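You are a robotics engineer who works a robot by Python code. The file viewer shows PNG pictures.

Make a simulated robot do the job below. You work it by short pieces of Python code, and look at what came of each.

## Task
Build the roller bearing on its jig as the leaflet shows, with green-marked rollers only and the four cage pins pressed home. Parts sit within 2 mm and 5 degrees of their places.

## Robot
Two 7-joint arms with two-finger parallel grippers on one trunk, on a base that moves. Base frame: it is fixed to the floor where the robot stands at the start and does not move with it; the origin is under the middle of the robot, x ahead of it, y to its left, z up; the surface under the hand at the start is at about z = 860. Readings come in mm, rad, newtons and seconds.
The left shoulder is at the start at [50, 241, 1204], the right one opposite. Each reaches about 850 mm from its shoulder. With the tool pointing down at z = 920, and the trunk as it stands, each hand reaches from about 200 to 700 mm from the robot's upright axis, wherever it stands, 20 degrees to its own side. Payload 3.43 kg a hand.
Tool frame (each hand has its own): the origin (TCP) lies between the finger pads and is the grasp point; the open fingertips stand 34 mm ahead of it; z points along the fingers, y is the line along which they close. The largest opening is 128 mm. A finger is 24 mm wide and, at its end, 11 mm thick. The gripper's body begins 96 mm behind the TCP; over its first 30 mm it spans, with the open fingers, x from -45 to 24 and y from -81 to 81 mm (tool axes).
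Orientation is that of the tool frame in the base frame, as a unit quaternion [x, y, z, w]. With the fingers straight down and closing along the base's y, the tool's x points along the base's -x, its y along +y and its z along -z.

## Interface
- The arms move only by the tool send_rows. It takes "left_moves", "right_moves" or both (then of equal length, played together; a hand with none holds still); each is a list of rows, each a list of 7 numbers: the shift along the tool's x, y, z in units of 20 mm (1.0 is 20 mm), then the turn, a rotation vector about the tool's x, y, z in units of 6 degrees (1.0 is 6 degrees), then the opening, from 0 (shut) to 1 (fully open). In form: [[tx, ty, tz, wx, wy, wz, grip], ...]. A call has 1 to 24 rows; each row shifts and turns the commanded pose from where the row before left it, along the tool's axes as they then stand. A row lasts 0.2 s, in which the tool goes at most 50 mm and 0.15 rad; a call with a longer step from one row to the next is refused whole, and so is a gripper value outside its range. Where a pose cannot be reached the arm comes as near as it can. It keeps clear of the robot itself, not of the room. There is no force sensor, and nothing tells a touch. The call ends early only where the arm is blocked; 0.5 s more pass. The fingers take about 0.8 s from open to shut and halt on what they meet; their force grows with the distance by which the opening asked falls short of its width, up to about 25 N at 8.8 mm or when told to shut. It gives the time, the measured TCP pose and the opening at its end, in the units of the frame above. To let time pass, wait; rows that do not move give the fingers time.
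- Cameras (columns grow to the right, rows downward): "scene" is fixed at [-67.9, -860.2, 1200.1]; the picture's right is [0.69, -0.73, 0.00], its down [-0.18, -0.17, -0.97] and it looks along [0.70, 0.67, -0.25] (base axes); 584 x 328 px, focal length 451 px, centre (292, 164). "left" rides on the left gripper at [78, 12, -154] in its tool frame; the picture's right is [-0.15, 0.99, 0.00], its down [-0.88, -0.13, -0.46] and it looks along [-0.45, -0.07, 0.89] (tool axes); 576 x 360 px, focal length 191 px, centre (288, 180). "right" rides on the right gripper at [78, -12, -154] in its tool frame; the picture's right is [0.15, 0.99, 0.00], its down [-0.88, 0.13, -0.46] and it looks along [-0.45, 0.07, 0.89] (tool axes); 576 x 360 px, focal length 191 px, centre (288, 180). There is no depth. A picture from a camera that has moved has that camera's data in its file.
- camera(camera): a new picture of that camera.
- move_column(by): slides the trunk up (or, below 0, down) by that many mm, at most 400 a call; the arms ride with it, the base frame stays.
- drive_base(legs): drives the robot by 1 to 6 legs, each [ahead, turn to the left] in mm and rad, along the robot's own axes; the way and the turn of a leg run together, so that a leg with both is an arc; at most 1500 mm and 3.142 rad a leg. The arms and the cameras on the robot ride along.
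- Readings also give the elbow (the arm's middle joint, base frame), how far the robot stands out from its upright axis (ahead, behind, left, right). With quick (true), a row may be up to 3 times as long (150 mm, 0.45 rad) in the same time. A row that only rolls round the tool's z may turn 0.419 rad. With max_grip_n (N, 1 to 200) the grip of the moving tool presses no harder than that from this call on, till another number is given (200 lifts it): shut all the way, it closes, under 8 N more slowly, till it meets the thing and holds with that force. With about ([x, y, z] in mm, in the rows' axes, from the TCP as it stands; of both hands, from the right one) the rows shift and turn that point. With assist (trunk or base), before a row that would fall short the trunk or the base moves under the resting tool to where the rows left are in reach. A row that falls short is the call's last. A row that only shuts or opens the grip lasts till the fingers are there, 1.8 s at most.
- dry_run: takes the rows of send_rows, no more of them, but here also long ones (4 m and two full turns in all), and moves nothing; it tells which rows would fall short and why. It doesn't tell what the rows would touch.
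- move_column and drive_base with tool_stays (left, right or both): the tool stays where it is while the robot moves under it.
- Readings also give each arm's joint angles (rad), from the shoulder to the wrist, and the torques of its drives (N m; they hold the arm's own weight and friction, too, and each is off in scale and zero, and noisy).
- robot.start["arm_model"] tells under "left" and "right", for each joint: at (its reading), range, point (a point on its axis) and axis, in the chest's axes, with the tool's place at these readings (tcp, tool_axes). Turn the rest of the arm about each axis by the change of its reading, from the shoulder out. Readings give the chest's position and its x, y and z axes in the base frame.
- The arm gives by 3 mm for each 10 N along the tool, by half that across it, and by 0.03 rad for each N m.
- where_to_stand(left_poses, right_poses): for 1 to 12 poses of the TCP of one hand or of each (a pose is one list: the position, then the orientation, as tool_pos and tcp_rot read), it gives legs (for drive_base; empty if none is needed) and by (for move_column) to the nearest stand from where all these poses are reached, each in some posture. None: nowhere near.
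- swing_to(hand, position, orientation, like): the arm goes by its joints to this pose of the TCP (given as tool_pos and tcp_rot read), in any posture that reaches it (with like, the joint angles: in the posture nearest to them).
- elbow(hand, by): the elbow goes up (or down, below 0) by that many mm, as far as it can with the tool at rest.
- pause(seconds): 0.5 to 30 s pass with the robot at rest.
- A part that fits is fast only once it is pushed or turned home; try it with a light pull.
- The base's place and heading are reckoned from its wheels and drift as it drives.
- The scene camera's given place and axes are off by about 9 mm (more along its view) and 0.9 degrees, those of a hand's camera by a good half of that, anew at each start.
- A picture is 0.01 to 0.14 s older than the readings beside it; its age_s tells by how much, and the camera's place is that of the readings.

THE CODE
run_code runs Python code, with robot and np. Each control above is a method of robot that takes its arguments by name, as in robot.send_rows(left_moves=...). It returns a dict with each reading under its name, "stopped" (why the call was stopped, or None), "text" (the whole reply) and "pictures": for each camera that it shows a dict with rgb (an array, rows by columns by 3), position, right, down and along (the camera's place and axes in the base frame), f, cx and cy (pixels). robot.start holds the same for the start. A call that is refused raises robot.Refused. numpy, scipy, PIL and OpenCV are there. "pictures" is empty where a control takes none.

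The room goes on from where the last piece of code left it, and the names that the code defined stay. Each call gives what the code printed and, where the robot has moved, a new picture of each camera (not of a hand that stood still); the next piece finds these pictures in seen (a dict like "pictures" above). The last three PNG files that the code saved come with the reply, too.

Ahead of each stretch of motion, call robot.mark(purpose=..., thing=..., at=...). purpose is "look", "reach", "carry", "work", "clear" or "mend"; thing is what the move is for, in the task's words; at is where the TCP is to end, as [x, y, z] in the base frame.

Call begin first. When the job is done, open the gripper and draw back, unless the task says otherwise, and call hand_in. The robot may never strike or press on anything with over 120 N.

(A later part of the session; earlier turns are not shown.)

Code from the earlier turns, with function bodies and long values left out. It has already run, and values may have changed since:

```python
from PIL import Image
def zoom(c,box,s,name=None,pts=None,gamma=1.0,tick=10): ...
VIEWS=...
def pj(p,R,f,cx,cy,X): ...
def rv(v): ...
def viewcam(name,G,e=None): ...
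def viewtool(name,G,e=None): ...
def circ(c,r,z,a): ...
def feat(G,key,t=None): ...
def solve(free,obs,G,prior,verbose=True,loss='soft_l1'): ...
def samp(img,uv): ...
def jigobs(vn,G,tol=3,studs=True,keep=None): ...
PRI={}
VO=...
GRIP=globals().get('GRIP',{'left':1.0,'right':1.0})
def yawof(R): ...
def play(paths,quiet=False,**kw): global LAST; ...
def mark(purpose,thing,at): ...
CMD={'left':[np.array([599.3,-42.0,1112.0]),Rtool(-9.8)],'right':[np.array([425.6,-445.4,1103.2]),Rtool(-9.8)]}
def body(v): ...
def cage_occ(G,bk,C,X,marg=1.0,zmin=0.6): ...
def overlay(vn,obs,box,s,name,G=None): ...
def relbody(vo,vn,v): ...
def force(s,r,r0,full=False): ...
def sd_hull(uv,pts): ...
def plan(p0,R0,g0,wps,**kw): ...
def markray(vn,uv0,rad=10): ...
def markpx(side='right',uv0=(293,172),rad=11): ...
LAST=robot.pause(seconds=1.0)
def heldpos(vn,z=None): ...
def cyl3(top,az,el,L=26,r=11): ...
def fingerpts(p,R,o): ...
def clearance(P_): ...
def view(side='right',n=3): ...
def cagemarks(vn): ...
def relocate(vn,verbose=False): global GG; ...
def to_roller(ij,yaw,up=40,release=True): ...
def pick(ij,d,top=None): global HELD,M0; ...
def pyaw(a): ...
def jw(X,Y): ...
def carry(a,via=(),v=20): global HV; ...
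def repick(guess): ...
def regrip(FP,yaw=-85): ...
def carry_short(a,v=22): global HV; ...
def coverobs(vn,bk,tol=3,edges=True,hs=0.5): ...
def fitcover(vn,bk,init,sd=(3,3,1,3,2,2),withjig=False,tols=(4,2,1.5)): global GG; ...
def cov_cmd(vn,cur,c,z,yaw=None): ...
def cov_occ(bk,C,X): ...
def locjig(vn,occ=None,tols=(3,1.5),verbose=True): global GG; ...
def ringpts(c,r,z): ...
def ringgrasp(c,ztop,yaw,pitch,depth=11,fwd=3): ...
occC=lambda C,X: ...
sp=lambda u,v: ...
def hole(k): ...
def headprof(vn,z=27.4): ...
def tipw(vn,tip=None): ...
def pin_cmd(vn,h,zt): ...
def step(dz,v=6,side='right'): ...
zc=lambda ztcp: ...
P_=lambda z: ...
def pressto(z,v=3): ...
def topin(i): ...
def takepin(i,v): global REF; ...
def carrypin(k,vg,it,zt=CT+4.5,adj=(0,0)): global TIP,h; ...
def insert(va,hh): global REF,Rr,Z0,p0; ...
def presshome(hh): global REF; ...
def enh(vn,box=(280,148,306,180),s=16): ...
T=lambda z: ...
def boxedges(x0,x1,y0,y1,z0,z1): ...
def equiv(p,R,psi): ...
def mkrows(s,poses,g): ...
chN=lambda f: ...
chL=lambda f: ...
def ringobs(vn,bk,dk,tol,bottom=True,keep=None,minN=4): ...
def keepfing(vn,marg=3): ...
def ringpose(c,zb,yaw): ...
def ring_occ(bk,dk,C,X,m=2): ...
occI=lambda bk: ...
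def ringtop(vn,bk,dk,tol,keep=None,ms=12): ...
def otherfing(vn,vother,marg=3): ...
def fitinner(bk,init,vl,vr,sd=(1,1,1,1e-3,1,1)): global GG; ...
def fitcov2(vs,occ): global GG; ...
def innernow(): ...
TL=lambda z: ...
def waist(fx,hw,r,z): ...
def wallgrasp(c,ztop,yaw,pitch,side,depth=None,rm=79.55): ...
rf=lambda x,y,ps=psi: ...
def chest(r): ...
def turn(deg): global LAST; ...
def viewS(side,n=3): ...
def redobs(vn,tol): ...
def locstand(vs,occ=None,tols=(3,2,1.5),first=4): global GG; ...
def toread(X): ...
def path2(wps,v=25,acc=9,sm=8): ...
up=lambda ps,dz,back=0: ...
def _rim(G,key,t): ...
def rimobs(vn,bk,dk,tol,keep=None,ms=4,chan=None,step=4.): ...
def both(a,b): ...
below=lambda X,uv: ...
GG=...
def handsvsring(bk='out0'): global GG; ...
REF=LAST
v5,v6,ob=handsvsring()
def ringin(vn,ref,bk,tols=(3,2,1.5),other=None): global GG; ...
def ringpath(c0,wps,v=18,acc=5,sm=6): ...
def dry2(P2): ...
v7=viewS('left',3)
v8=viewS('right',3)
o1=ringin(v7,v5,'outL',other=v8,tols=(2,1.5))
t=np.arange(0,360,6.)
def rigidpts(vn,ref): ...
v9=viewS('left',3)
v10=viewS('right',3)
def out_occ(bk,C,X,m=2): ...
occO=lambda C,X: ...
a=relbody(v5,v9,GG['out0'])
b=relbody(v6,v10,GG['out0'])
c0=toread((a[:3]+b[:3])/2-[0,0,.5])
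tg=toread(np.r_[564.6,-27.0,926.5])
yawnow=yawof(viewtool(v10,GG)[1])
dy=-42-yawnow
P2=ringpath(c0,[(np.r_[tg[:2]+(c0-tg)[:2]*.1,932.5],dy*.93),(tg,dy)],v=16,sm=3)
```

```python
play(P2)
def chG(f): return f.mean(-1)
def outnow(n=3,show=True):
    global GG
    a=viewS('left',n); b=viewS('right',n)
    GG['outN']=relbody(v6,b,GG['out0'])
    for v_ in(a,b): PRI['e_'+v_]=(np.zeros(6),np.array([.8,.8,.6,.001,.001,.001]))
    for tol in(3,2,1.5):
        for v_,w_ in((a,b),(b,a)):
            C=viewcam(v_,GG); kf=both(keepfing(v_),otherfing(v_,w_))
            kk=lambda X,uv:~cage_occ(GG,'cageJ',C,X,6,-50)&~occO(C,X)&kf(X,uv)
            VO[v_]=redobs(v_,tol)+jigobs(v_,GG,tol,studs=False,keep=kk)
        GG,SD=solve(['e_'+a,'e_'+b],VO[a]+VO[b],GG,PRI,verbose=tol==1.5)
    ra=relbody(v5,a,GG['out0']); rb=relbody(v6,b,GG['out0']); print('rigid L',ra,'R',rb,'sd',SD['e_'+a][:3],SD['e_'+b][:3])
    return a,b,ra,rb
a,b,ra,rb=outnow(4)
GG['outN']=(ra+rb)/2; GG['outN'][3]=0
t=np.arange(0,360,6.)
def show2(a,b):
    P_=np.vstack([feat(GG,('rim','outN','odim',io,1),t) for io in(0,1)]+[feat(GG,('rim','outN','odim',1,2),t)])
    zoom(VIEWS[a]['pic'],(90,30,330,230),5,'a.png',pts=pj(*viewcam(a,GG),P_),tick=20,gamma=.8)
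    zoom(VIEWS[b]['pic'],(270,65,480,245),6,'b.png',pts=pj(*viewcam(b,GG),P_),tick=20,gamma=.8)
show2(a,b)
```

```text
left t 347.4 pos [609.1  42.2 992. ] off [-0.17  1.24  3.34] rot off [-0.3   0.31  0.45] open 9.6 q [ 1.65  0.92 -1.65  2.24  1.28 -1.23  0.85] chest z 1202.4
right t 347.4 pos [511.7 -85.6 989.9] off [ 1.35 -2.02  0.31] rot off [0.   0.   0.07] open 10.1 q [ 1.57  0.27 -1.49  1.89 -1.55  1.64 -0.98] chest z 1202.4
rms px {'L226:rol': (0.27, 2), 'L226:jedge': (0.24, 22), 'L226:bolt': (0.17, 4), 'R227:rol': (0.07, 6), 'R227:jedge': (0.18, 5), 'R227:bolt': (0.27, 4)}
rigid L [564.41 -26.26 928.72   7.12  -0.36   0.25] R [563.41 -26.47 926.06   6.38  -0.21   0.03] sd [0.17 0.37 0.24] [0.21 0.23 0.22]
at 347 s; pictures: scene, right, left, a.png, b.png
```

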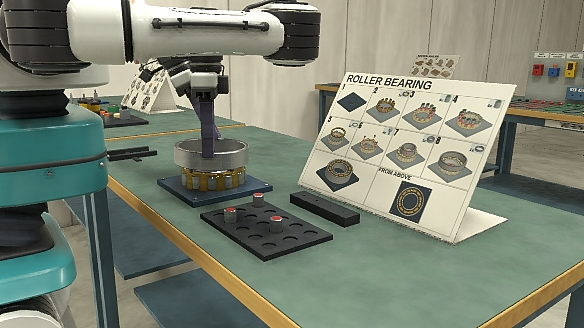

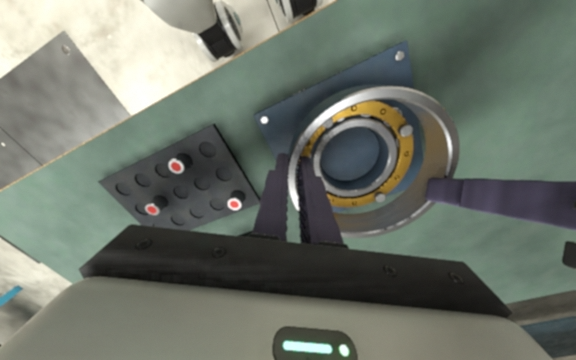

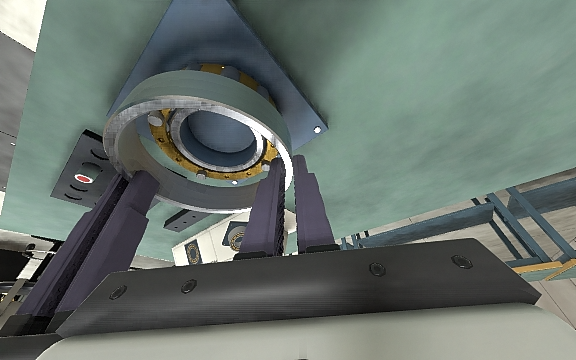

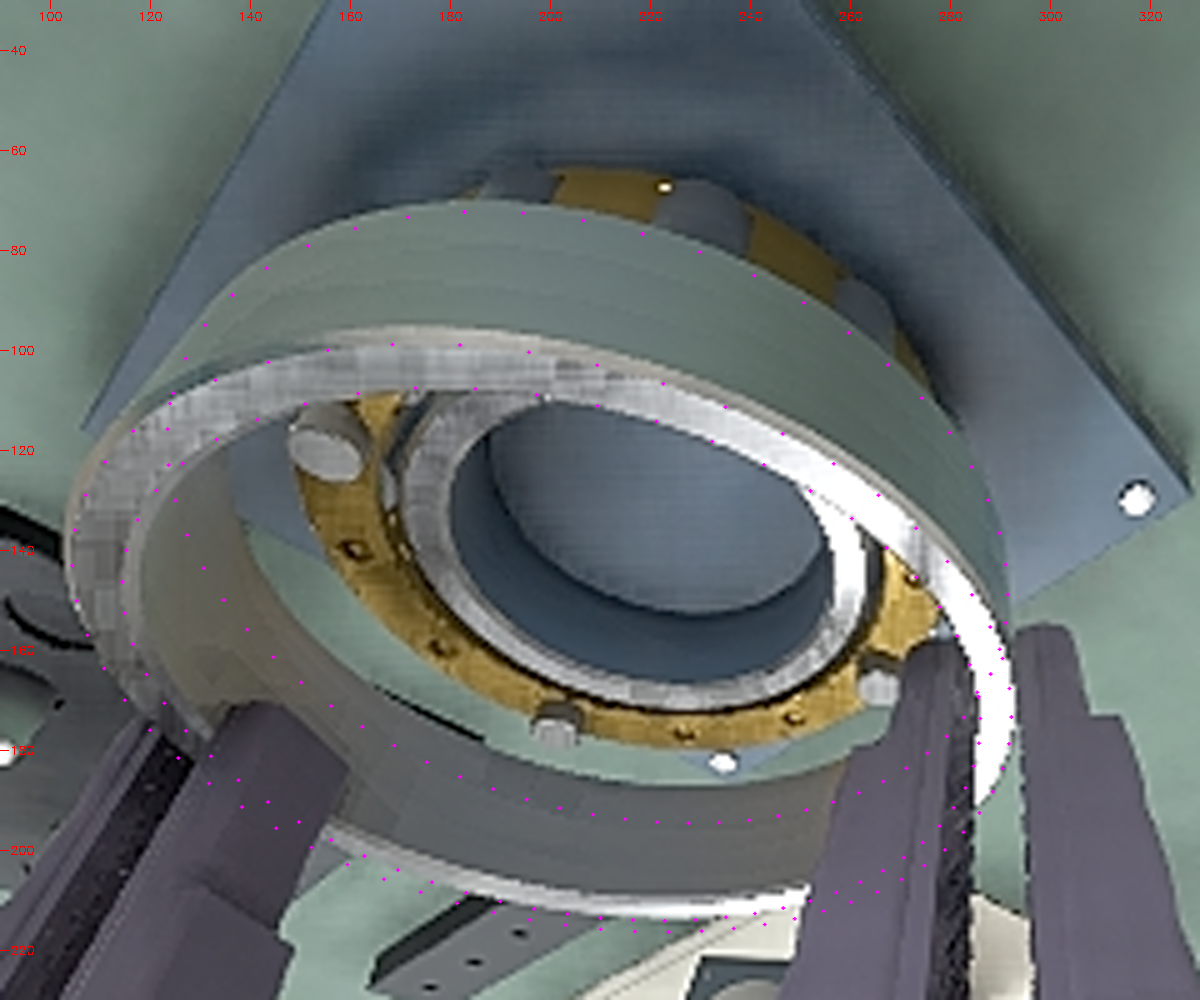

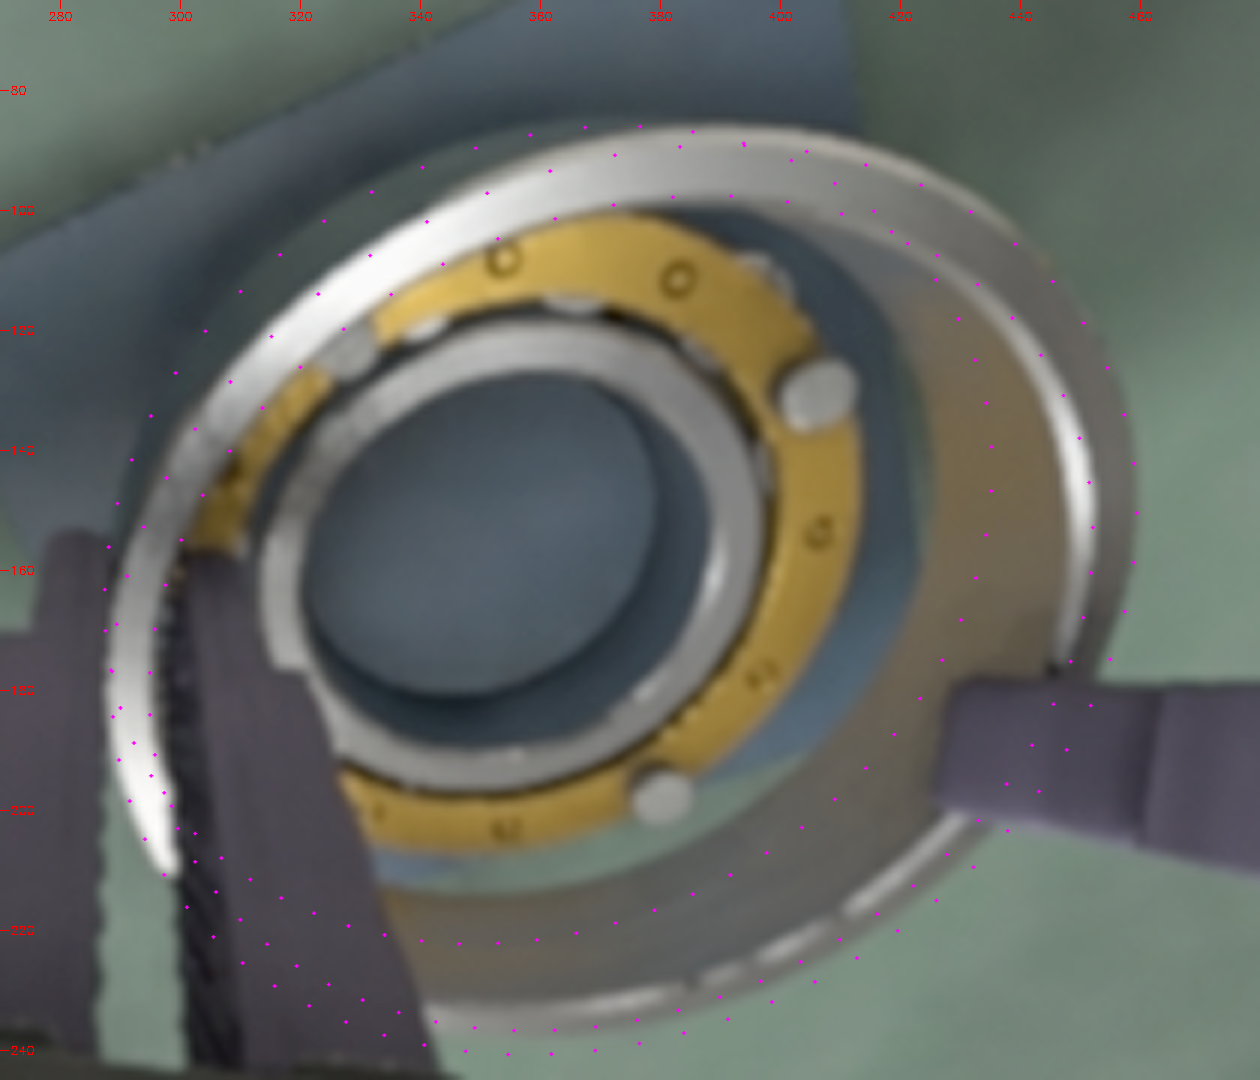

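```python
print({k:(v if not hasattr(v,'shape') else v.shape) for k,v in o1[0].items()})
def edgeany(vn,key,t,tol,ms=10,keep=None,s=.35):
    C=viewcam(vn,GG); X=feat(GG,key,t); uv=pj(*C,X); tg=pj(*C,feat(GG,key,t+.05))-uv; tg/=np.linalg.norm(tg,axis=1)[:,None]; n=np.c_[tg[:,1],-tg[:,0]]
    ok=(uv[:,0]>4)&(uv[:,0]<571)&(uv[:,1]>4)&(uv[:,1]<235)
    if keep is not None: ok&=keep(X,uv)
    ds=np.arange(-tol-1.5,tol+1.51,.125); f=VIEWS[vn]['pic']['f32']; T=[];U=[];N=[]
    for i in np.where(ok)[0]:
        pr=np.mean([samp(f,uv[i]+ds[:,None]*n[i]+k*tg[i]) for k in(-1.5,-.75,0,.75,1.5)],0)
        g=np.linalg.norm(pr[12:]-pr[:-12],axis=1); d=(ds[12:]+ds[:-12])/2; m=np.abs(d)<=tol; j=np.argmax(np.where(m,g,0))
        if g[j]<ms or abs(d[j])>tol-.15: continue
        w=np.clip(g-.6*g[j],0,None)*(np.abs(d-d[j])<1.2); T.append(t[i]); U.append(uv[i]+n[i]*(w@d/w.sum())); N.append(n[i])
    if not T: return []
    o={'view':vn,'key':key,'t':np.array(T),'uv':np.array(U),'s':s}
    if 'n' in o1[0]: o['n']=np.array(N)
    return [o]
def silh(vn,bk,dk,tol,keep,step=4.,bottom=True,ms=14):
    """true silhouette edges only: far outer top, near inner top, near outer bottom, far inner bottom"""
    C=viewcam(vn,GG); t=np.arange(0,360,step); p,R=body(GG[bk]); c=(C[0]-p)@R; rad=circ((0,0),1,0,t); o=[]
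    for io in(0,1):
        num=((c[None,:2]-rad[:,:2]*GG[dk][io])*rad[:,:2]).sum(1)*(1 if io else -1); ft=num/(c[2]-GG[dk][2]); fb=num/c[2]
        for w,m in((0,(ft>-1)&(ft<-.08)),(1,ft<=-1))+(((2,(fb>.08)&(fb<1)),(3,fb>=1)) if bottom else ()):
            if m.any(): o+=edgeany(vn,('rim',bk,dk,io,w),t[m],tol,ms,keep)
    return o
GG['odim']=np.array([75.5,84.6,38,1.5]); PRI['odim']=(GG['odim'].copy(),np.array([.3,.3,.3,.2]))
GG['outN']=np.array([563.5,-26.2,925.3,0,0,0.]); PRI['outN']=(GG['outN'].copy(),np.array([3,3,3,1e-3,2,2.]))
for tol in(3,2,1.3):
    ob=silh(a,'outN','odim',tol,both(keepfing(a),otherfing(a,b)))+silh(b,'outN','odim',tol,both(keepfing(b),otherfing(b,a)))
    GG,SD=solve(['outN','odim','e_'+a,'e_'+b],ob+VO[a]+VO[b],GG,PRI,verbose=tol==1.3)
print(GG['outN'],SD['outN'],GG['odim'],GG['e_'+a][:3],GG['e_'+b][:3])
overlay(a,ob,(90,50,330,230),5,'a.png'); overlay(b,ob,(270,65,480,245),6,'b.png')
```

```text
{'view': 'L222', 'key': ('rim', 'outL', 'odim', 0, 0), 't': (25,), 'uv': (25, 2), 'n': (25, 2), 's': 0.35}
rms px {'L226:rim': (0.34, 109), 'R227:rim': (0.21, 92), 'L226:rol': (0.31, 2), 'L226:jedge': (0.26, 22), 'L226:bolt': (0.26, 4), 'R227:rol': (0.06, 6), 'R227:jedge': (0.18, 5), 'R227:bolt': (0.25, 4)}
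[562.82 -25.63 924.58   0.     0.97   0.88] [0.16 0.18 0.29 0.   0.07 0.08] [75.5  84.9  38.48  1.25] [-0.41 -0.51 -0.55] [-0.4  -0.01  0.08]
at 347 s; pictures: a.png, b.png
```

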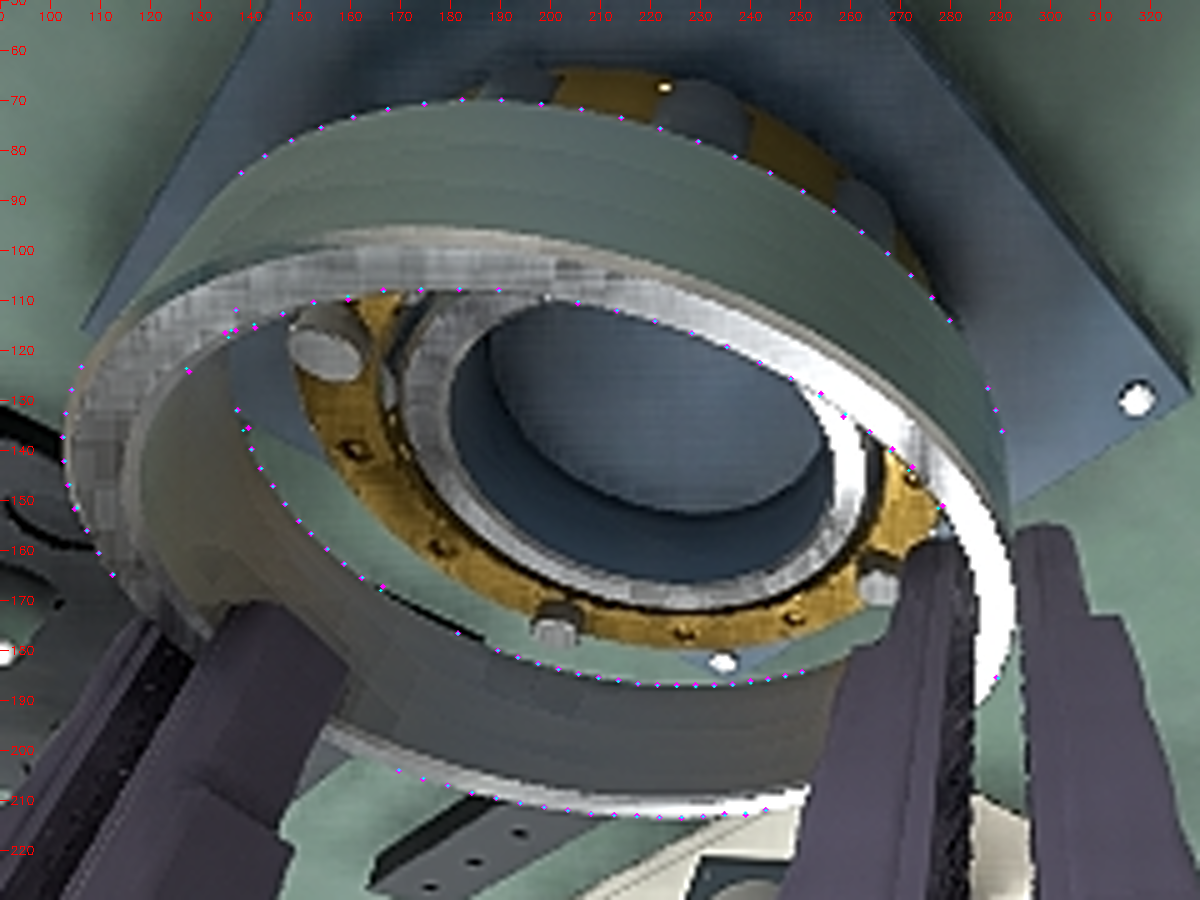

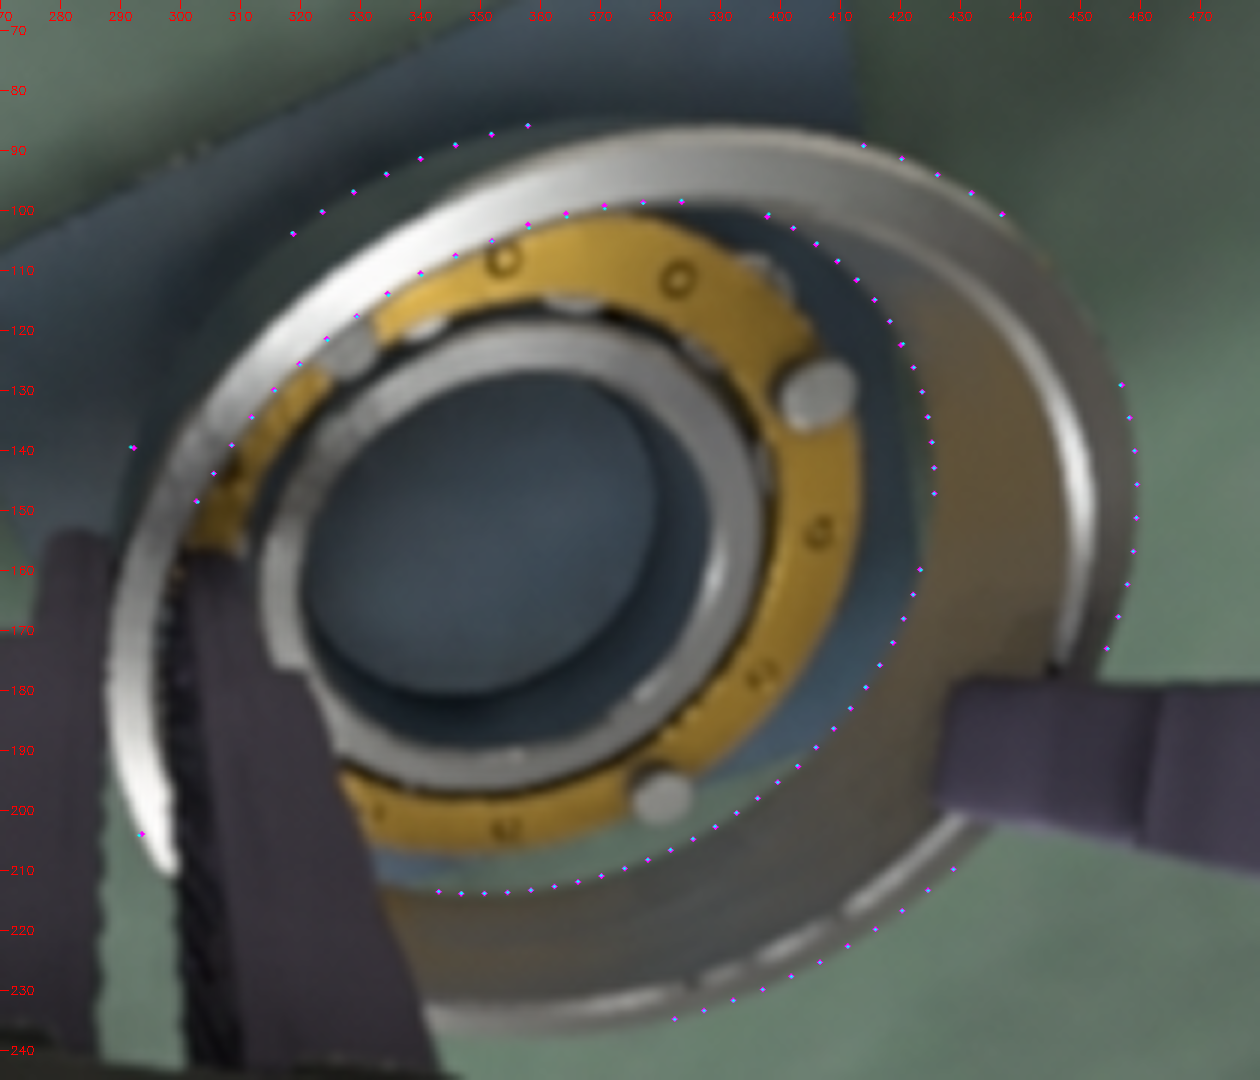

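```python
def depths(a,b):
    p,R=body(GG['outN']); out=[]
    for v_ in(a,b):
        q,Q=viewtool(v_,GG); out.append([round(38.2-((q+Q@np.array([x,0,34.])-p)@R)[2],1) for x in(12,-12)])
    print('tip depth left',out[0],'right',out[1])
depths(a,b)
oc=fitcov2([a,b],lambda C,X:out_occ('outN',C,X,3))
GG['innerN']=np.array([564.8,-27.2,874.5,0,0,0.]); GG['idim']=np.array([42.3,52.5,38,1.4]); PRI['innerN']=(GG['innerN'].copy(),np.array([1,1,1,1e-3,.3,.3]))
for tol in(2,1.3):
    oi=[]
    for v_,w_ in((a,b),(b,a)):
        C=viewcam(v_,GG); kf=both(keepfing(v_),otherfing(v_,w_)); oi+=silh(v_,'innerN','idim',tol,lambda X,uv:kf(X,uv)&~out_occ('outN',C,X,3),bottom=False,step=6)
    GG,SD=solve(['innerN'],oi,GG,PRI,verbose=tol==1.3)
print('inner',GG['innerN'],SD['innerN'])
```

```text
tip depth left [np.float64(7.2), np.float64(-3.4)] right [np.float64(6.9), np.float64(6.4)]
rms px {'L226:vhole': (0.3, 6), 'L226:ring': (0.35, 3), 'R227:vhole': (0.11, 4), 'R227:ring': (0.33, 24)}
cover [564.72 -27.35 912.1    4.73   0.     0.02] [0.1  0.11 0.14 0.14 0.09 0.09]
rms px {'L226:rim': (0.32, 36), 'R227:rim': (0.33, 48)}
inner [564.98 -27.81 874.26   0.     0.2   -1.04] [0.12 0.11 0.14 0.   0.21 0.16]
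at 347 s; pictures: none, as the robot has not moved
```

```python
CC=np.array([564.75,-27.35])
def ringto(cur,steps):
    """rows that take the ring from pose cur through (x,y,z,share of tilt removed)"""
    pb,Rb=body(cur); w=np.radians([cur[4],cur[5],0]); c0=toread(pb); out={}
    for s in('left','right'):
        out[s]=[]
        for x,y,z,k in steps:
            Q=rv(-w*k); out[s].append((toread([x,y,z])+Q@(CMD[s][0]-c0),Q@CMD[s][1],GRIP[s]))
    return out
cur=GG['outN'].copy(); lerp=lambda f:cur[:2]+(CC-cur[:2])*f
play(ringto(cur,[(*lerp(.4),923,.4),(*lerp(.8),919.5,.8),(*lerp(.85),915.5,1),(*lerp(.85),912,1),(*lerp(.85),910.5,1)]))
def measure(dz_init):
    global GG,a,b
    a0,b0=a,b; prev=GG['outN'].copy()
    a,b,ra,rb=outnow(3)
    init=(relbody(a0,a,prev)+relbody(b0,b,prev))/2; init[3]=0
    GG['outN']=init.copy(); PRI['outN']=(init.copy(),np.array([2,2,2,1e-3,1.5,1.5]))
    for tol in(2.5,1.8,1.3):
        ob=silh(a,'outN','odim',tol,both(keepfing(a),otherfing(a,b)))+silh(b,'outN','odim',tol,both(keepfing(b),otherfing(b,a)))
        GG,SD=solve(['outN','e_'+a,'e_'+b],ob+VO[a]+VO[b],GG,PRI,verbose=tol==1.3)
    print('init',init,'ring',GG['outN'],SD['outN']); depths(a,b)
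    print('F',np.round(force('left',LAST,REF)[:3],1),np.round(force('right',LAST,REF)[:3],1))
    overlay(a,ob,(90,50,330,230),5,'a.png'); overlay(b,ob,(270,65,480,245),5,'b.png')
REF=LAST
measure(0)
```

```text
left t 348.9 pos [610.6  42.8 977.8] off [0.67 2.22 3.64] rot off [-0.18  0.38  0.56] open 9.6 q [ 1.61  0.94 -1.66  2.26  1.21 -1.19  0.87] chest z 1202.4
right t 348.9 pos [510.2 -84.7 976. ] off [-0.8  -0.76  0.31] rot off [0.06 0.12 0.07] open 10.1 q [ 1.56  0.26 -1.52  1.89 -1.58  1.63 -0.97] chest z 1202.4
rms px {'L228:rol': (0.15, 2), 'L228:jedge': (0.12, 14), 'L228:bolt': (0.16, 2), 'R229:rol': (0.1, 6), 'R229:jedge': (0.11, 2), 'R229:bolt': (0.35, 4)}
rigid L [565.49 -27.1  914.91   7.13  -1.25  -0.55] R [564.13 -26.94 912.85   6.33  -1.14  -0.75] sd [0.17 0.43 0.25] [0.2  0.23 0.22]
rms px {'L228:rim': (0.33, 113), 'R229:rim': (0.31, 95), 'L228:rol': (0.25, 2), 'L228:jedge': (0.11, 14), 'L228:bolt': (0.08, 2), 'R229:rol': (0.14, 6), 'R229:jedge': (0.25, 2), 'R229:bolt': (0.29, 4)}
init [563.77 -26.17 911.16   0.     0.06   0.09] ring [563.48 -26.14 911.1    0.     0.22   0.57] [0.09 0.18 0.19 0.   0.07 0.07]
tip depth left [np.float64(7.5), np.float64(-3.4)] right [np.float64(6.9), np.float64(6.2)]
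F [0. 0. 0.] [0. 0. 0.]
at 349 s; pictures: scene, right, left, a.png, b.png
```

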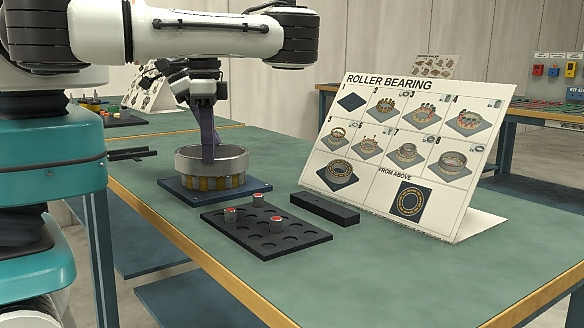

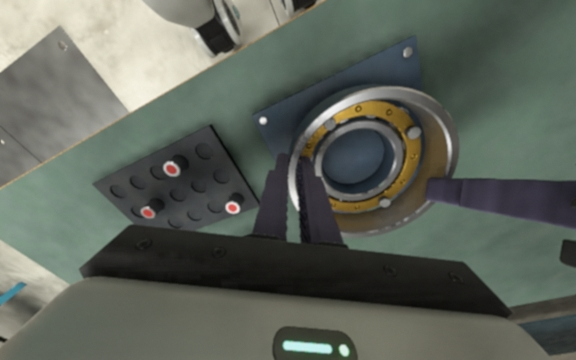

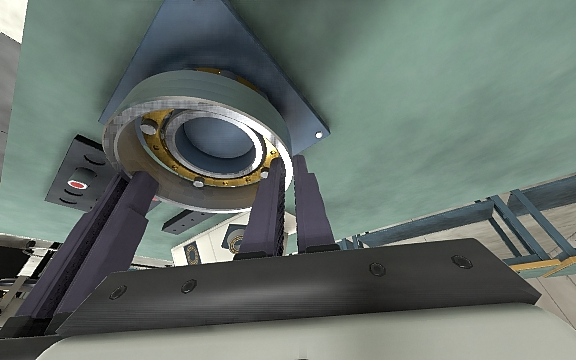

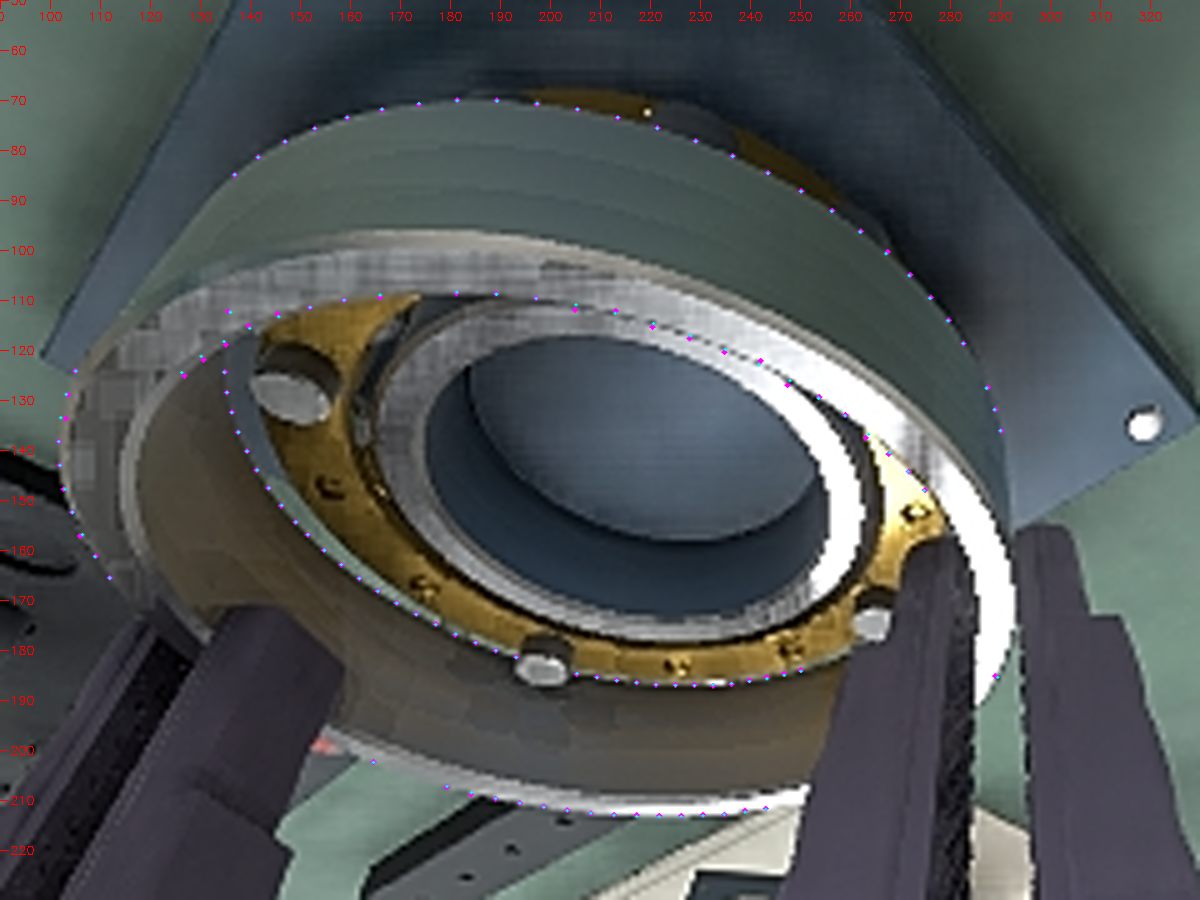

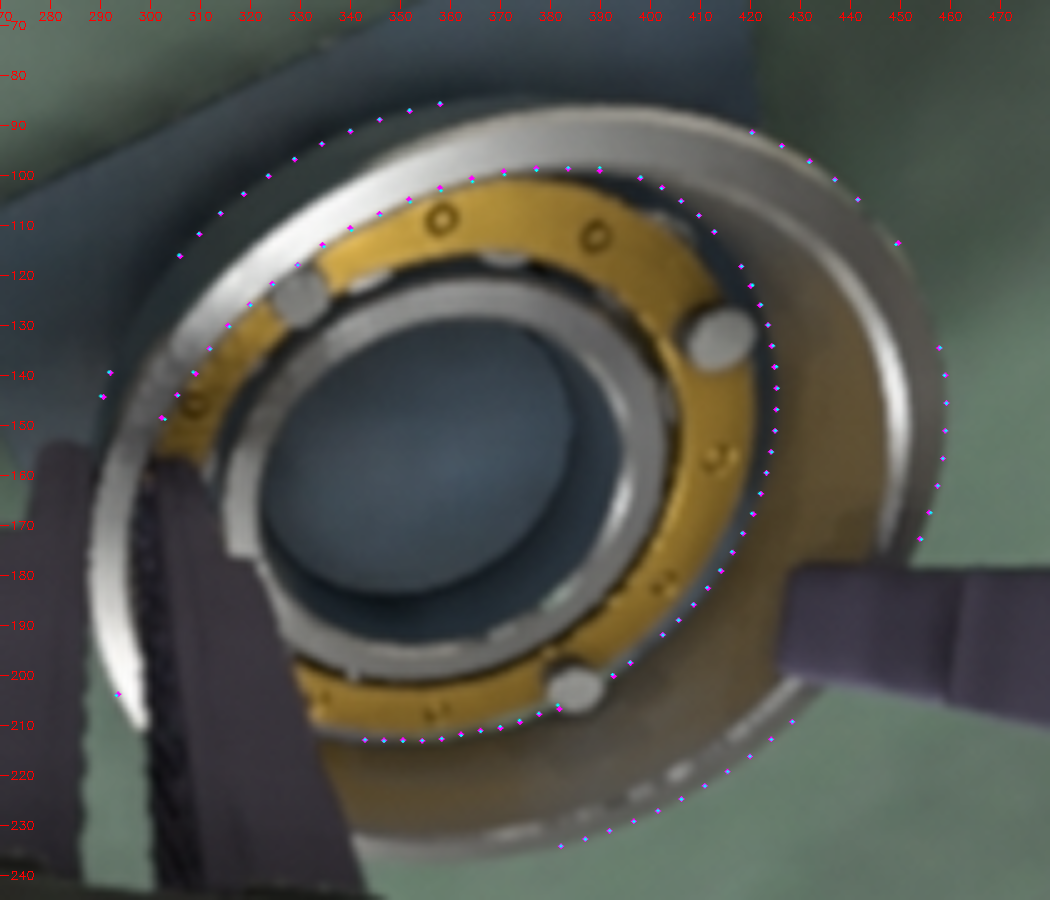

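```python
oc=fitcov2([a,b],lambda C,X:out_occ('outN',C,X,3))
CC=(GG['coverR'][:2]+np.array([564.75,-27.35]))/2; print(CC)
cur=GG['outN'].copy()
if np.linalg.norm(CC-[564.75,-27.35])<.6:
    play(ringto(cur,[(*lerp(.6),910.6,.6),(*lerp(1),909.3,1),(*lerp(1),907.4,1),(*lerp(1),905.3,1),(*lerp(1),903.2,1)]))
    measure(0)
```

```text
rms px {'L228:vhole': (0.8, 4), 'L228:ring': (0.27, 17), 'R229:vhole': (0.14, 4), 'R229:ring': (0.31, 22)}
cover [564.86 -27.32 912.59   5.07  -0.1   -0.05] [0.1  0.1  0.13 0.15 0.09 0.09]
[564.81 -27.33]
left t 350.5 pos [609.7  39.9 969.6] off [-0.94  0.26  3.14] rot off [-0.07  0.58  0.4 ] open 9.6 q [ 1.57  0.93 -1.68  2.25  1.15 -1.17  0.88] chest z 1209.7
right t 350.5 pos [511.  -84.9 968.9] off [-0.69 -0.02  1.41] rot off [-0.21  0.02  0.07] open 10.5 q [ 1.54  0.25 -1.55  1.9  -1.63  1.61 -0.96] chest z 1209.7
rms px {'L230:rol': (0.84, 4), 'L230:jedge': (0.1, 11), 'L230:bolt': (0.29, 2), 'R231:rol': (0.1, 6), 'R231:jedge': (0.22, 2), 'R231:bolt': (0.33, 4)}
rigid L [566.33 -28.17 905.33   6.98  -1.35  -0.91] R [565.46 -28.26 904.99   6.38  -1.66  -1.47] sd [0.16 0.44 0.25] [0.19 0.22 0.21]
rms px {'L230:rim': (0.55, 96), 'R231:rim': (0.35, 70), 'L230:rol': (0.84, 4), 'L230:jedge': (0.11, 11), 'L230:bolt': (0.3, 2), 'R231:rol': (0.14, 6), 'R231:jedge': (0.37, 2), 'R231:bolt': (0.32, 4)}
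init [564.54 -27.22 902.45   0.    -0.09   0.04] ring [564.4  -27.06 902.29  -0.     0.17   0.53] [0.1  0.18 0.18 0.   0.08 0.08]
tip depth left [np.float64(8.0), np.float64(-2.9)] right [np.float64(6.2), np.float64(5.1)]
F [-0.  -3.3 -1.1] [ 2.6  1.5 -0.3]
at 350 s; pictures: scene, right, left, a.png, b.png
```

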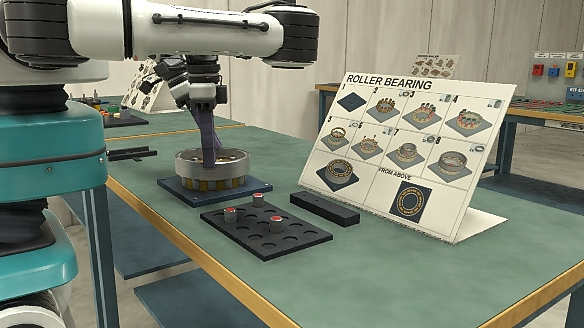

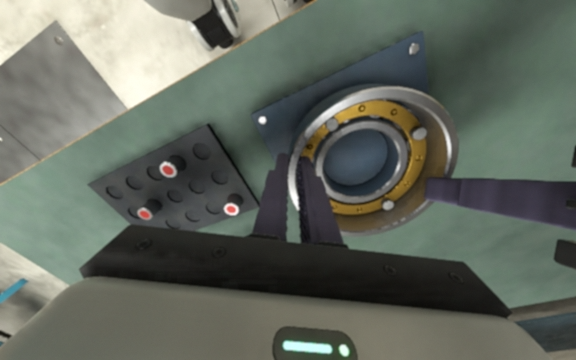

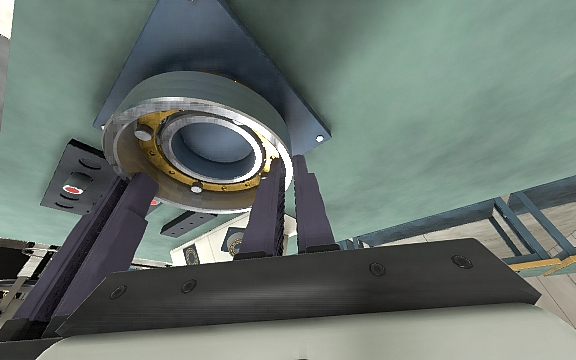

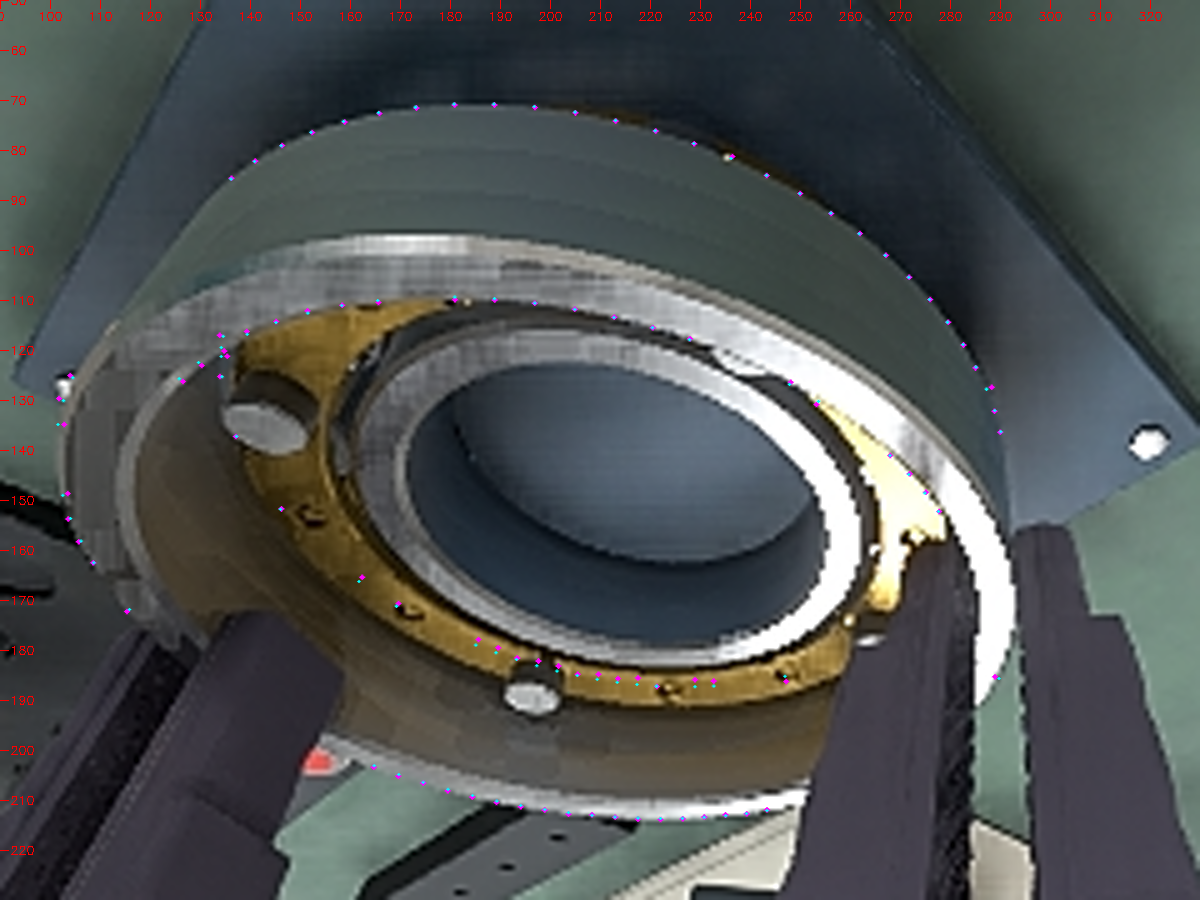

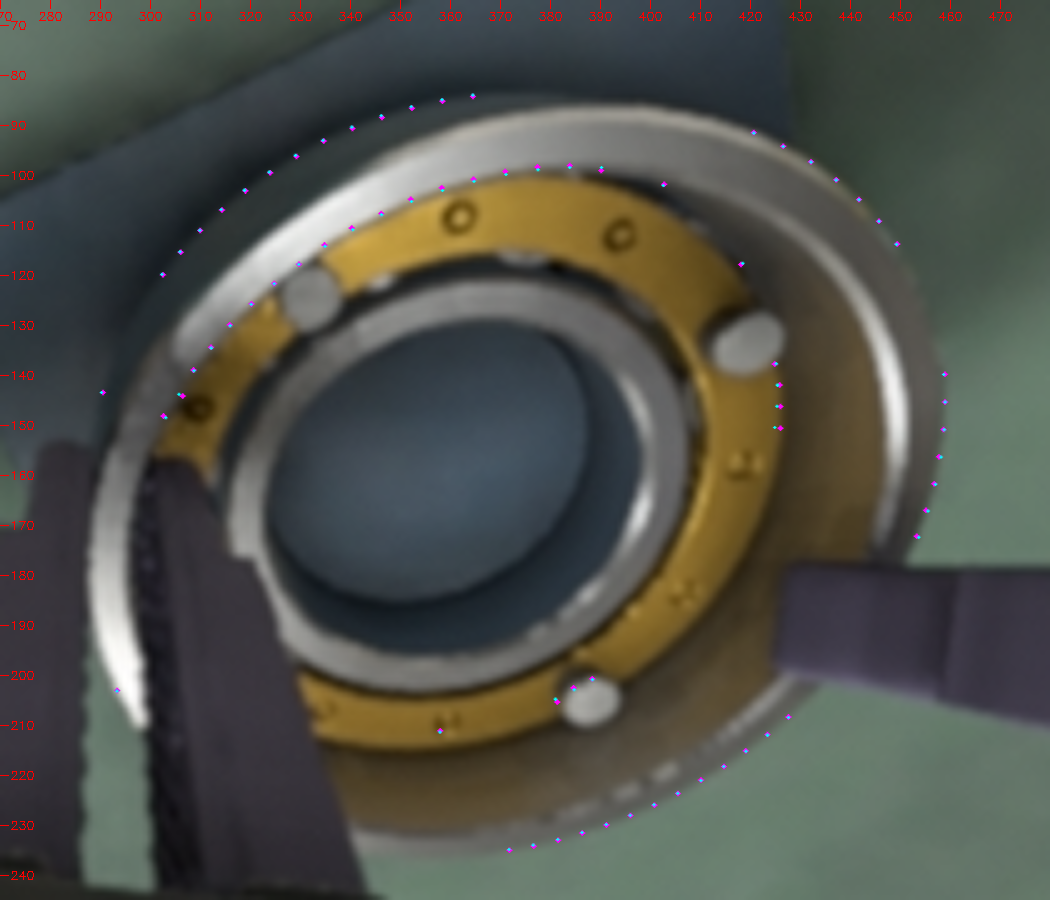

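```python
cur=GG['outN'].copy()
play(ringto(cur,[(*lerp(.4),z,.3) for z in(900,896.5,892.5,888.7,885.5,883.5,882.7)]))
_silh=silh
def silh(vn,bk,dk,tol,keep,step=4.,bottom=True,ms=14):
    return [o for o in _silh(vn,bk,dk,tol,keep,step,bottom,ms) if not(o['key'][3]==0 and o['key'][4]>=2)]
measure(0)
```

```text
left t 352.6 pos [609.9  41.1 949.5] off [-0.72  1.52  2.56] rot off [-0.21  0.33  0.55] open 9.5 q [ 1.52  0.93 -1.7   2.25  1.08 -1.14  0.9 ] chest z 1209.7
right t 352.6 pos [511.8 -85.3 949. ] off [ 0.12 -0.37  1.19] rot off [-0.12  0.28  0.07] open 10.0 q [ 1.5   0.25 -1.58  1.9  -1.67  1.59 -0.96] chest z 1209.7
rms px {'L232:rol': (1.03, 4), 'L232:jedge': (0.53, 38), 'L232:bolt': (0.16, 2), 'R233:rol': (0.19, 6), 'R233:jedge': (0.15, 1), 'R233:bolt': (0.42, 4)}
rigid L [566.73 -28.92 886.55   7.11  -1.53  -1.29] R [565.22 -28.48 885.23   6.32  -1.68  -1.3 ] sd [0.12 0.13 0.23] [0.18 0.22 0.21]
rms px {'L232:rim': (0.35, 82), 'R233:rim': (0.3, 49), 'L232:rol': (1.02, 4), 'L232:jedge': (0.53, 38), 'L232:bolt': (0.13, 2), 'R233:rol': (0.24, 6), 'R233:jedge': (0.07, 1), 'R233:bolt': (0.56, 4)}
init [564.41 -27.46 883.05   0.     0.07   0.44] ring [564.45 -27.53 883.04  -0.    -0.02   0.69] [0.09 0.13 0.17 0.   0.08 0.09]
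tip depth left [np.float64(6.9), np.float64(-4.1)] right [np.float64(7.0), np.float64(6.0)]
F [ 2.7  0.3 -1.2] [ 0.5 -2.4  0.7]
at 353 s; pictures: scene, right, left, a.png, b.png
```

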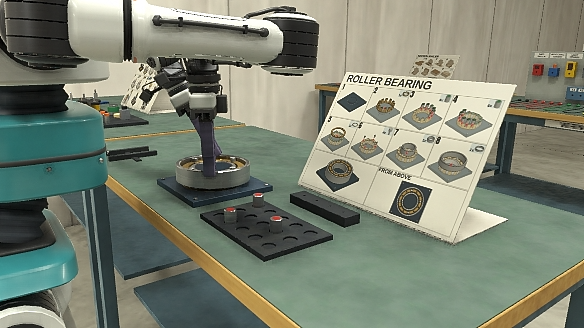

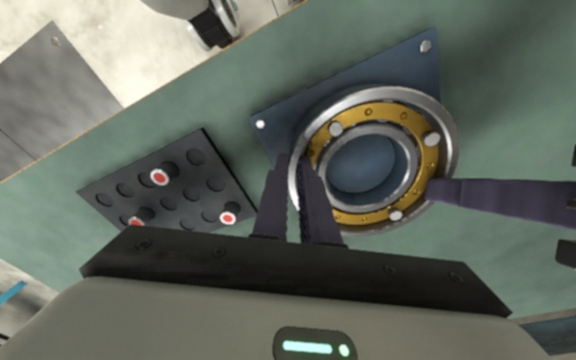

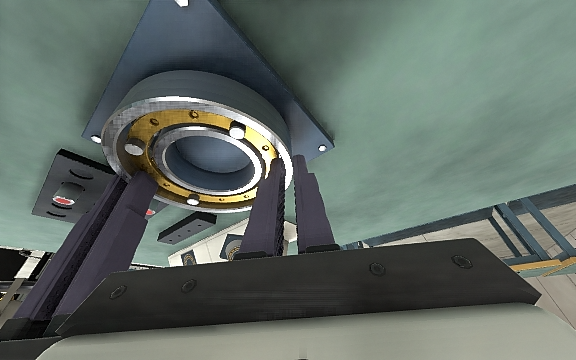

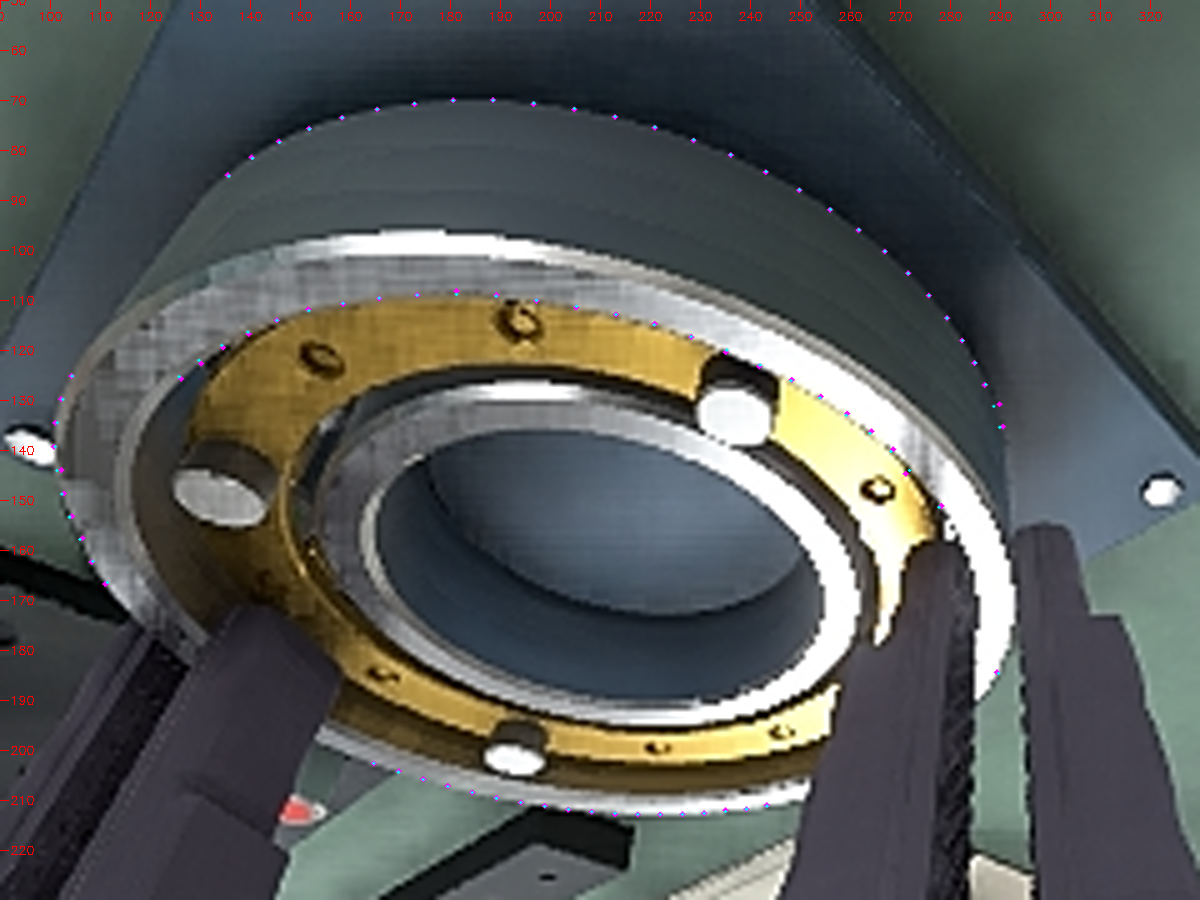

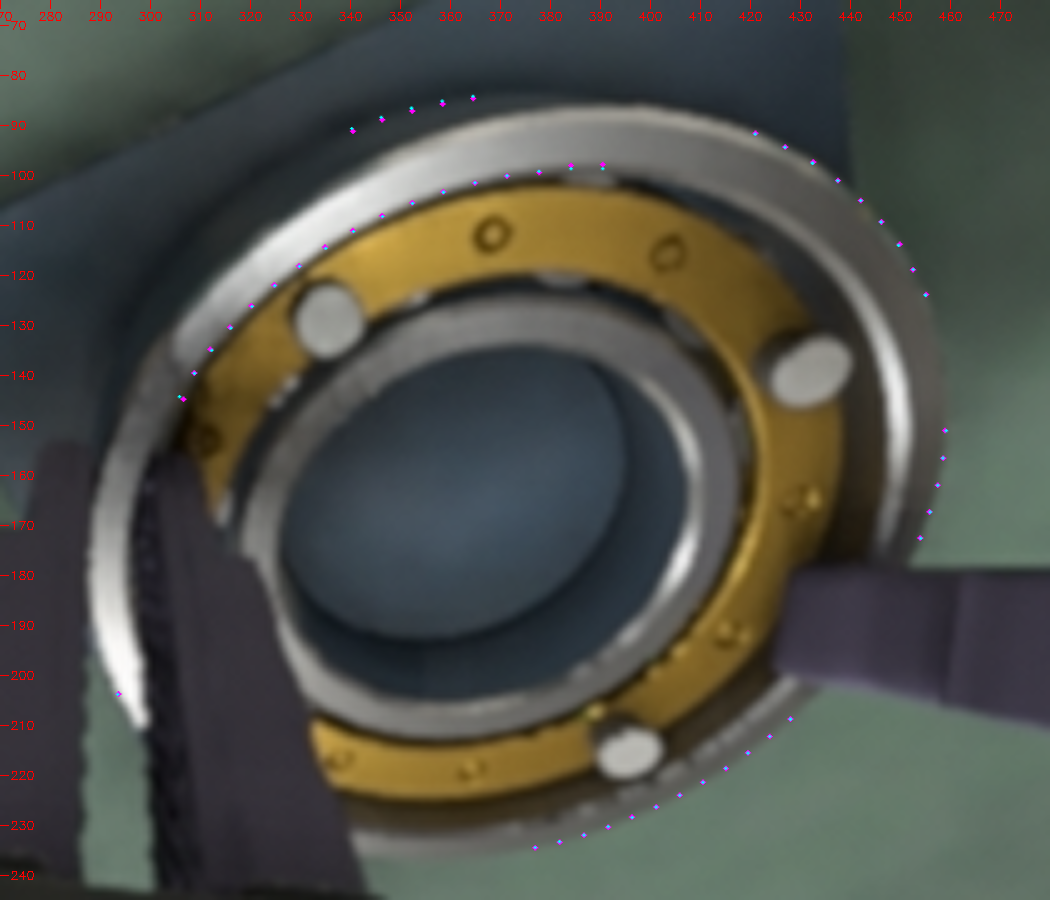

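```python
mark('clear','outer ring',list(CMD['right'][0]+[0,-60,70]))
play({s:[(CMD[s][0]+[0,0,-1.2],CMD[s][1],0.),(CMD[s][0]+[0,0,-1.2],CMD[s][1],9/128)] for s in('left','right')})
play({s:[(CMD[s][0],CMD[s][1],18/128)] for s in('left','right')})
a0,b0=a,b
a=viewS('left',4); b=viewS('right',4)
GG['outN']=np.array([564.7,-27.3,874.5,0,0,0.]); PRI['outN']=(GG['outN'].copy(),np.array([2,2,3,1e-3,2,2.]))
for v_ in(a,b): PRI['e_'+v_]=(np.zeros(6),np.array([.8,.8,.6,.001,.001,.001]))
def finalfit(vs,pairs=None):
    global GG
    for tol in(3,2,1.3):
        ob=[];ol=[]
        for v_ in vs:
            C=viewcam(v_,GG); kf=keepfing(v_)
            for w_ in vs:
                if w_!=v_: kf=both(kf,otherfing(v_,w_))
            kk=lambda X,uv:~cage_occ(GG,'cageJ',C,X,6,-50)&~occO(C,X)&kf(X,uv)
            VO[v_]=redobs(v_,tol)+jigobs(v_,GG,tol,studs=False,keep=kk); ol+=VO[v_]
            ob+=silh(v_,'outN','odim',tol,lambda X,uv:kf(X,uv)&(uv[:,1]<228))
        GG,SD=solve(['outN']+['e_'+v_ for v_ in vs],ob+ol,GG,PRI,verbose=tol==1.3)
    print('outer',GG['outN'],SD['outN']); return ob
ob=finalfit([a,b])
overlay(a,ob,(90,50,330,230),5,'a.png'); overlay(b,ob,(270,65,480,245),5,'b.png')
```

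```text
left t 354.5 pos [610.   39.9 948. ] off [-0.62  0.32  2.26] rot off [-0.27  0.33  0.27] open 8.2 q [ 1.52  0.93 -1.7   2.25  1.07 -1.14  0.9 ] chest z 1209.3
right t 354.5 pos [511.4 -85.4 947.4] off [-0.28 -0.47  0.79] rot off [0.05 0.1  0.07] open 9.1 q [ 1.5   0.26 -1.58  1.89 -1.67  1.58 -0.96] chest z 1209.3
left t 355.3 pos [610.   39.9 947.8] off [-0.62  0.32  2.06] rot off [-0.27  0.33  0.27] open 18.3 q [ 1.52  0.93 -1.7   2.25  1.07 -1.14  0.9 ] chest z 1209.3
right t 355.3 pos [511.4 -85.4 947.3] off [-0.28 -0.47  0.69] rot off [0.05 0.1  0.07] open 18.5 q [ 1.5   0.26 -1.58  1.89 -1.67  1.58 -0.96] chest z 1209.3
rms px {'L234:rim': (0.36, 88), 'R235:rim': (0.31, 48), 'L234:rol': (0.23, 2), 'L234:jedge': (0.54, 38), 'L234:bolt': (0.19, 4), 'R235:rol': (0.43, 6), 'R235:jedge': (0.05, 4), 'R235:bolt': (0.67, 4)}
outer [564.07 -27.23 873.84  -0.    -0.15  -0.17] [0.08 0.12 0.17 0.   0.08 0.09]
at 355 s; pictures: scene, right, left, a.png, b.png
```

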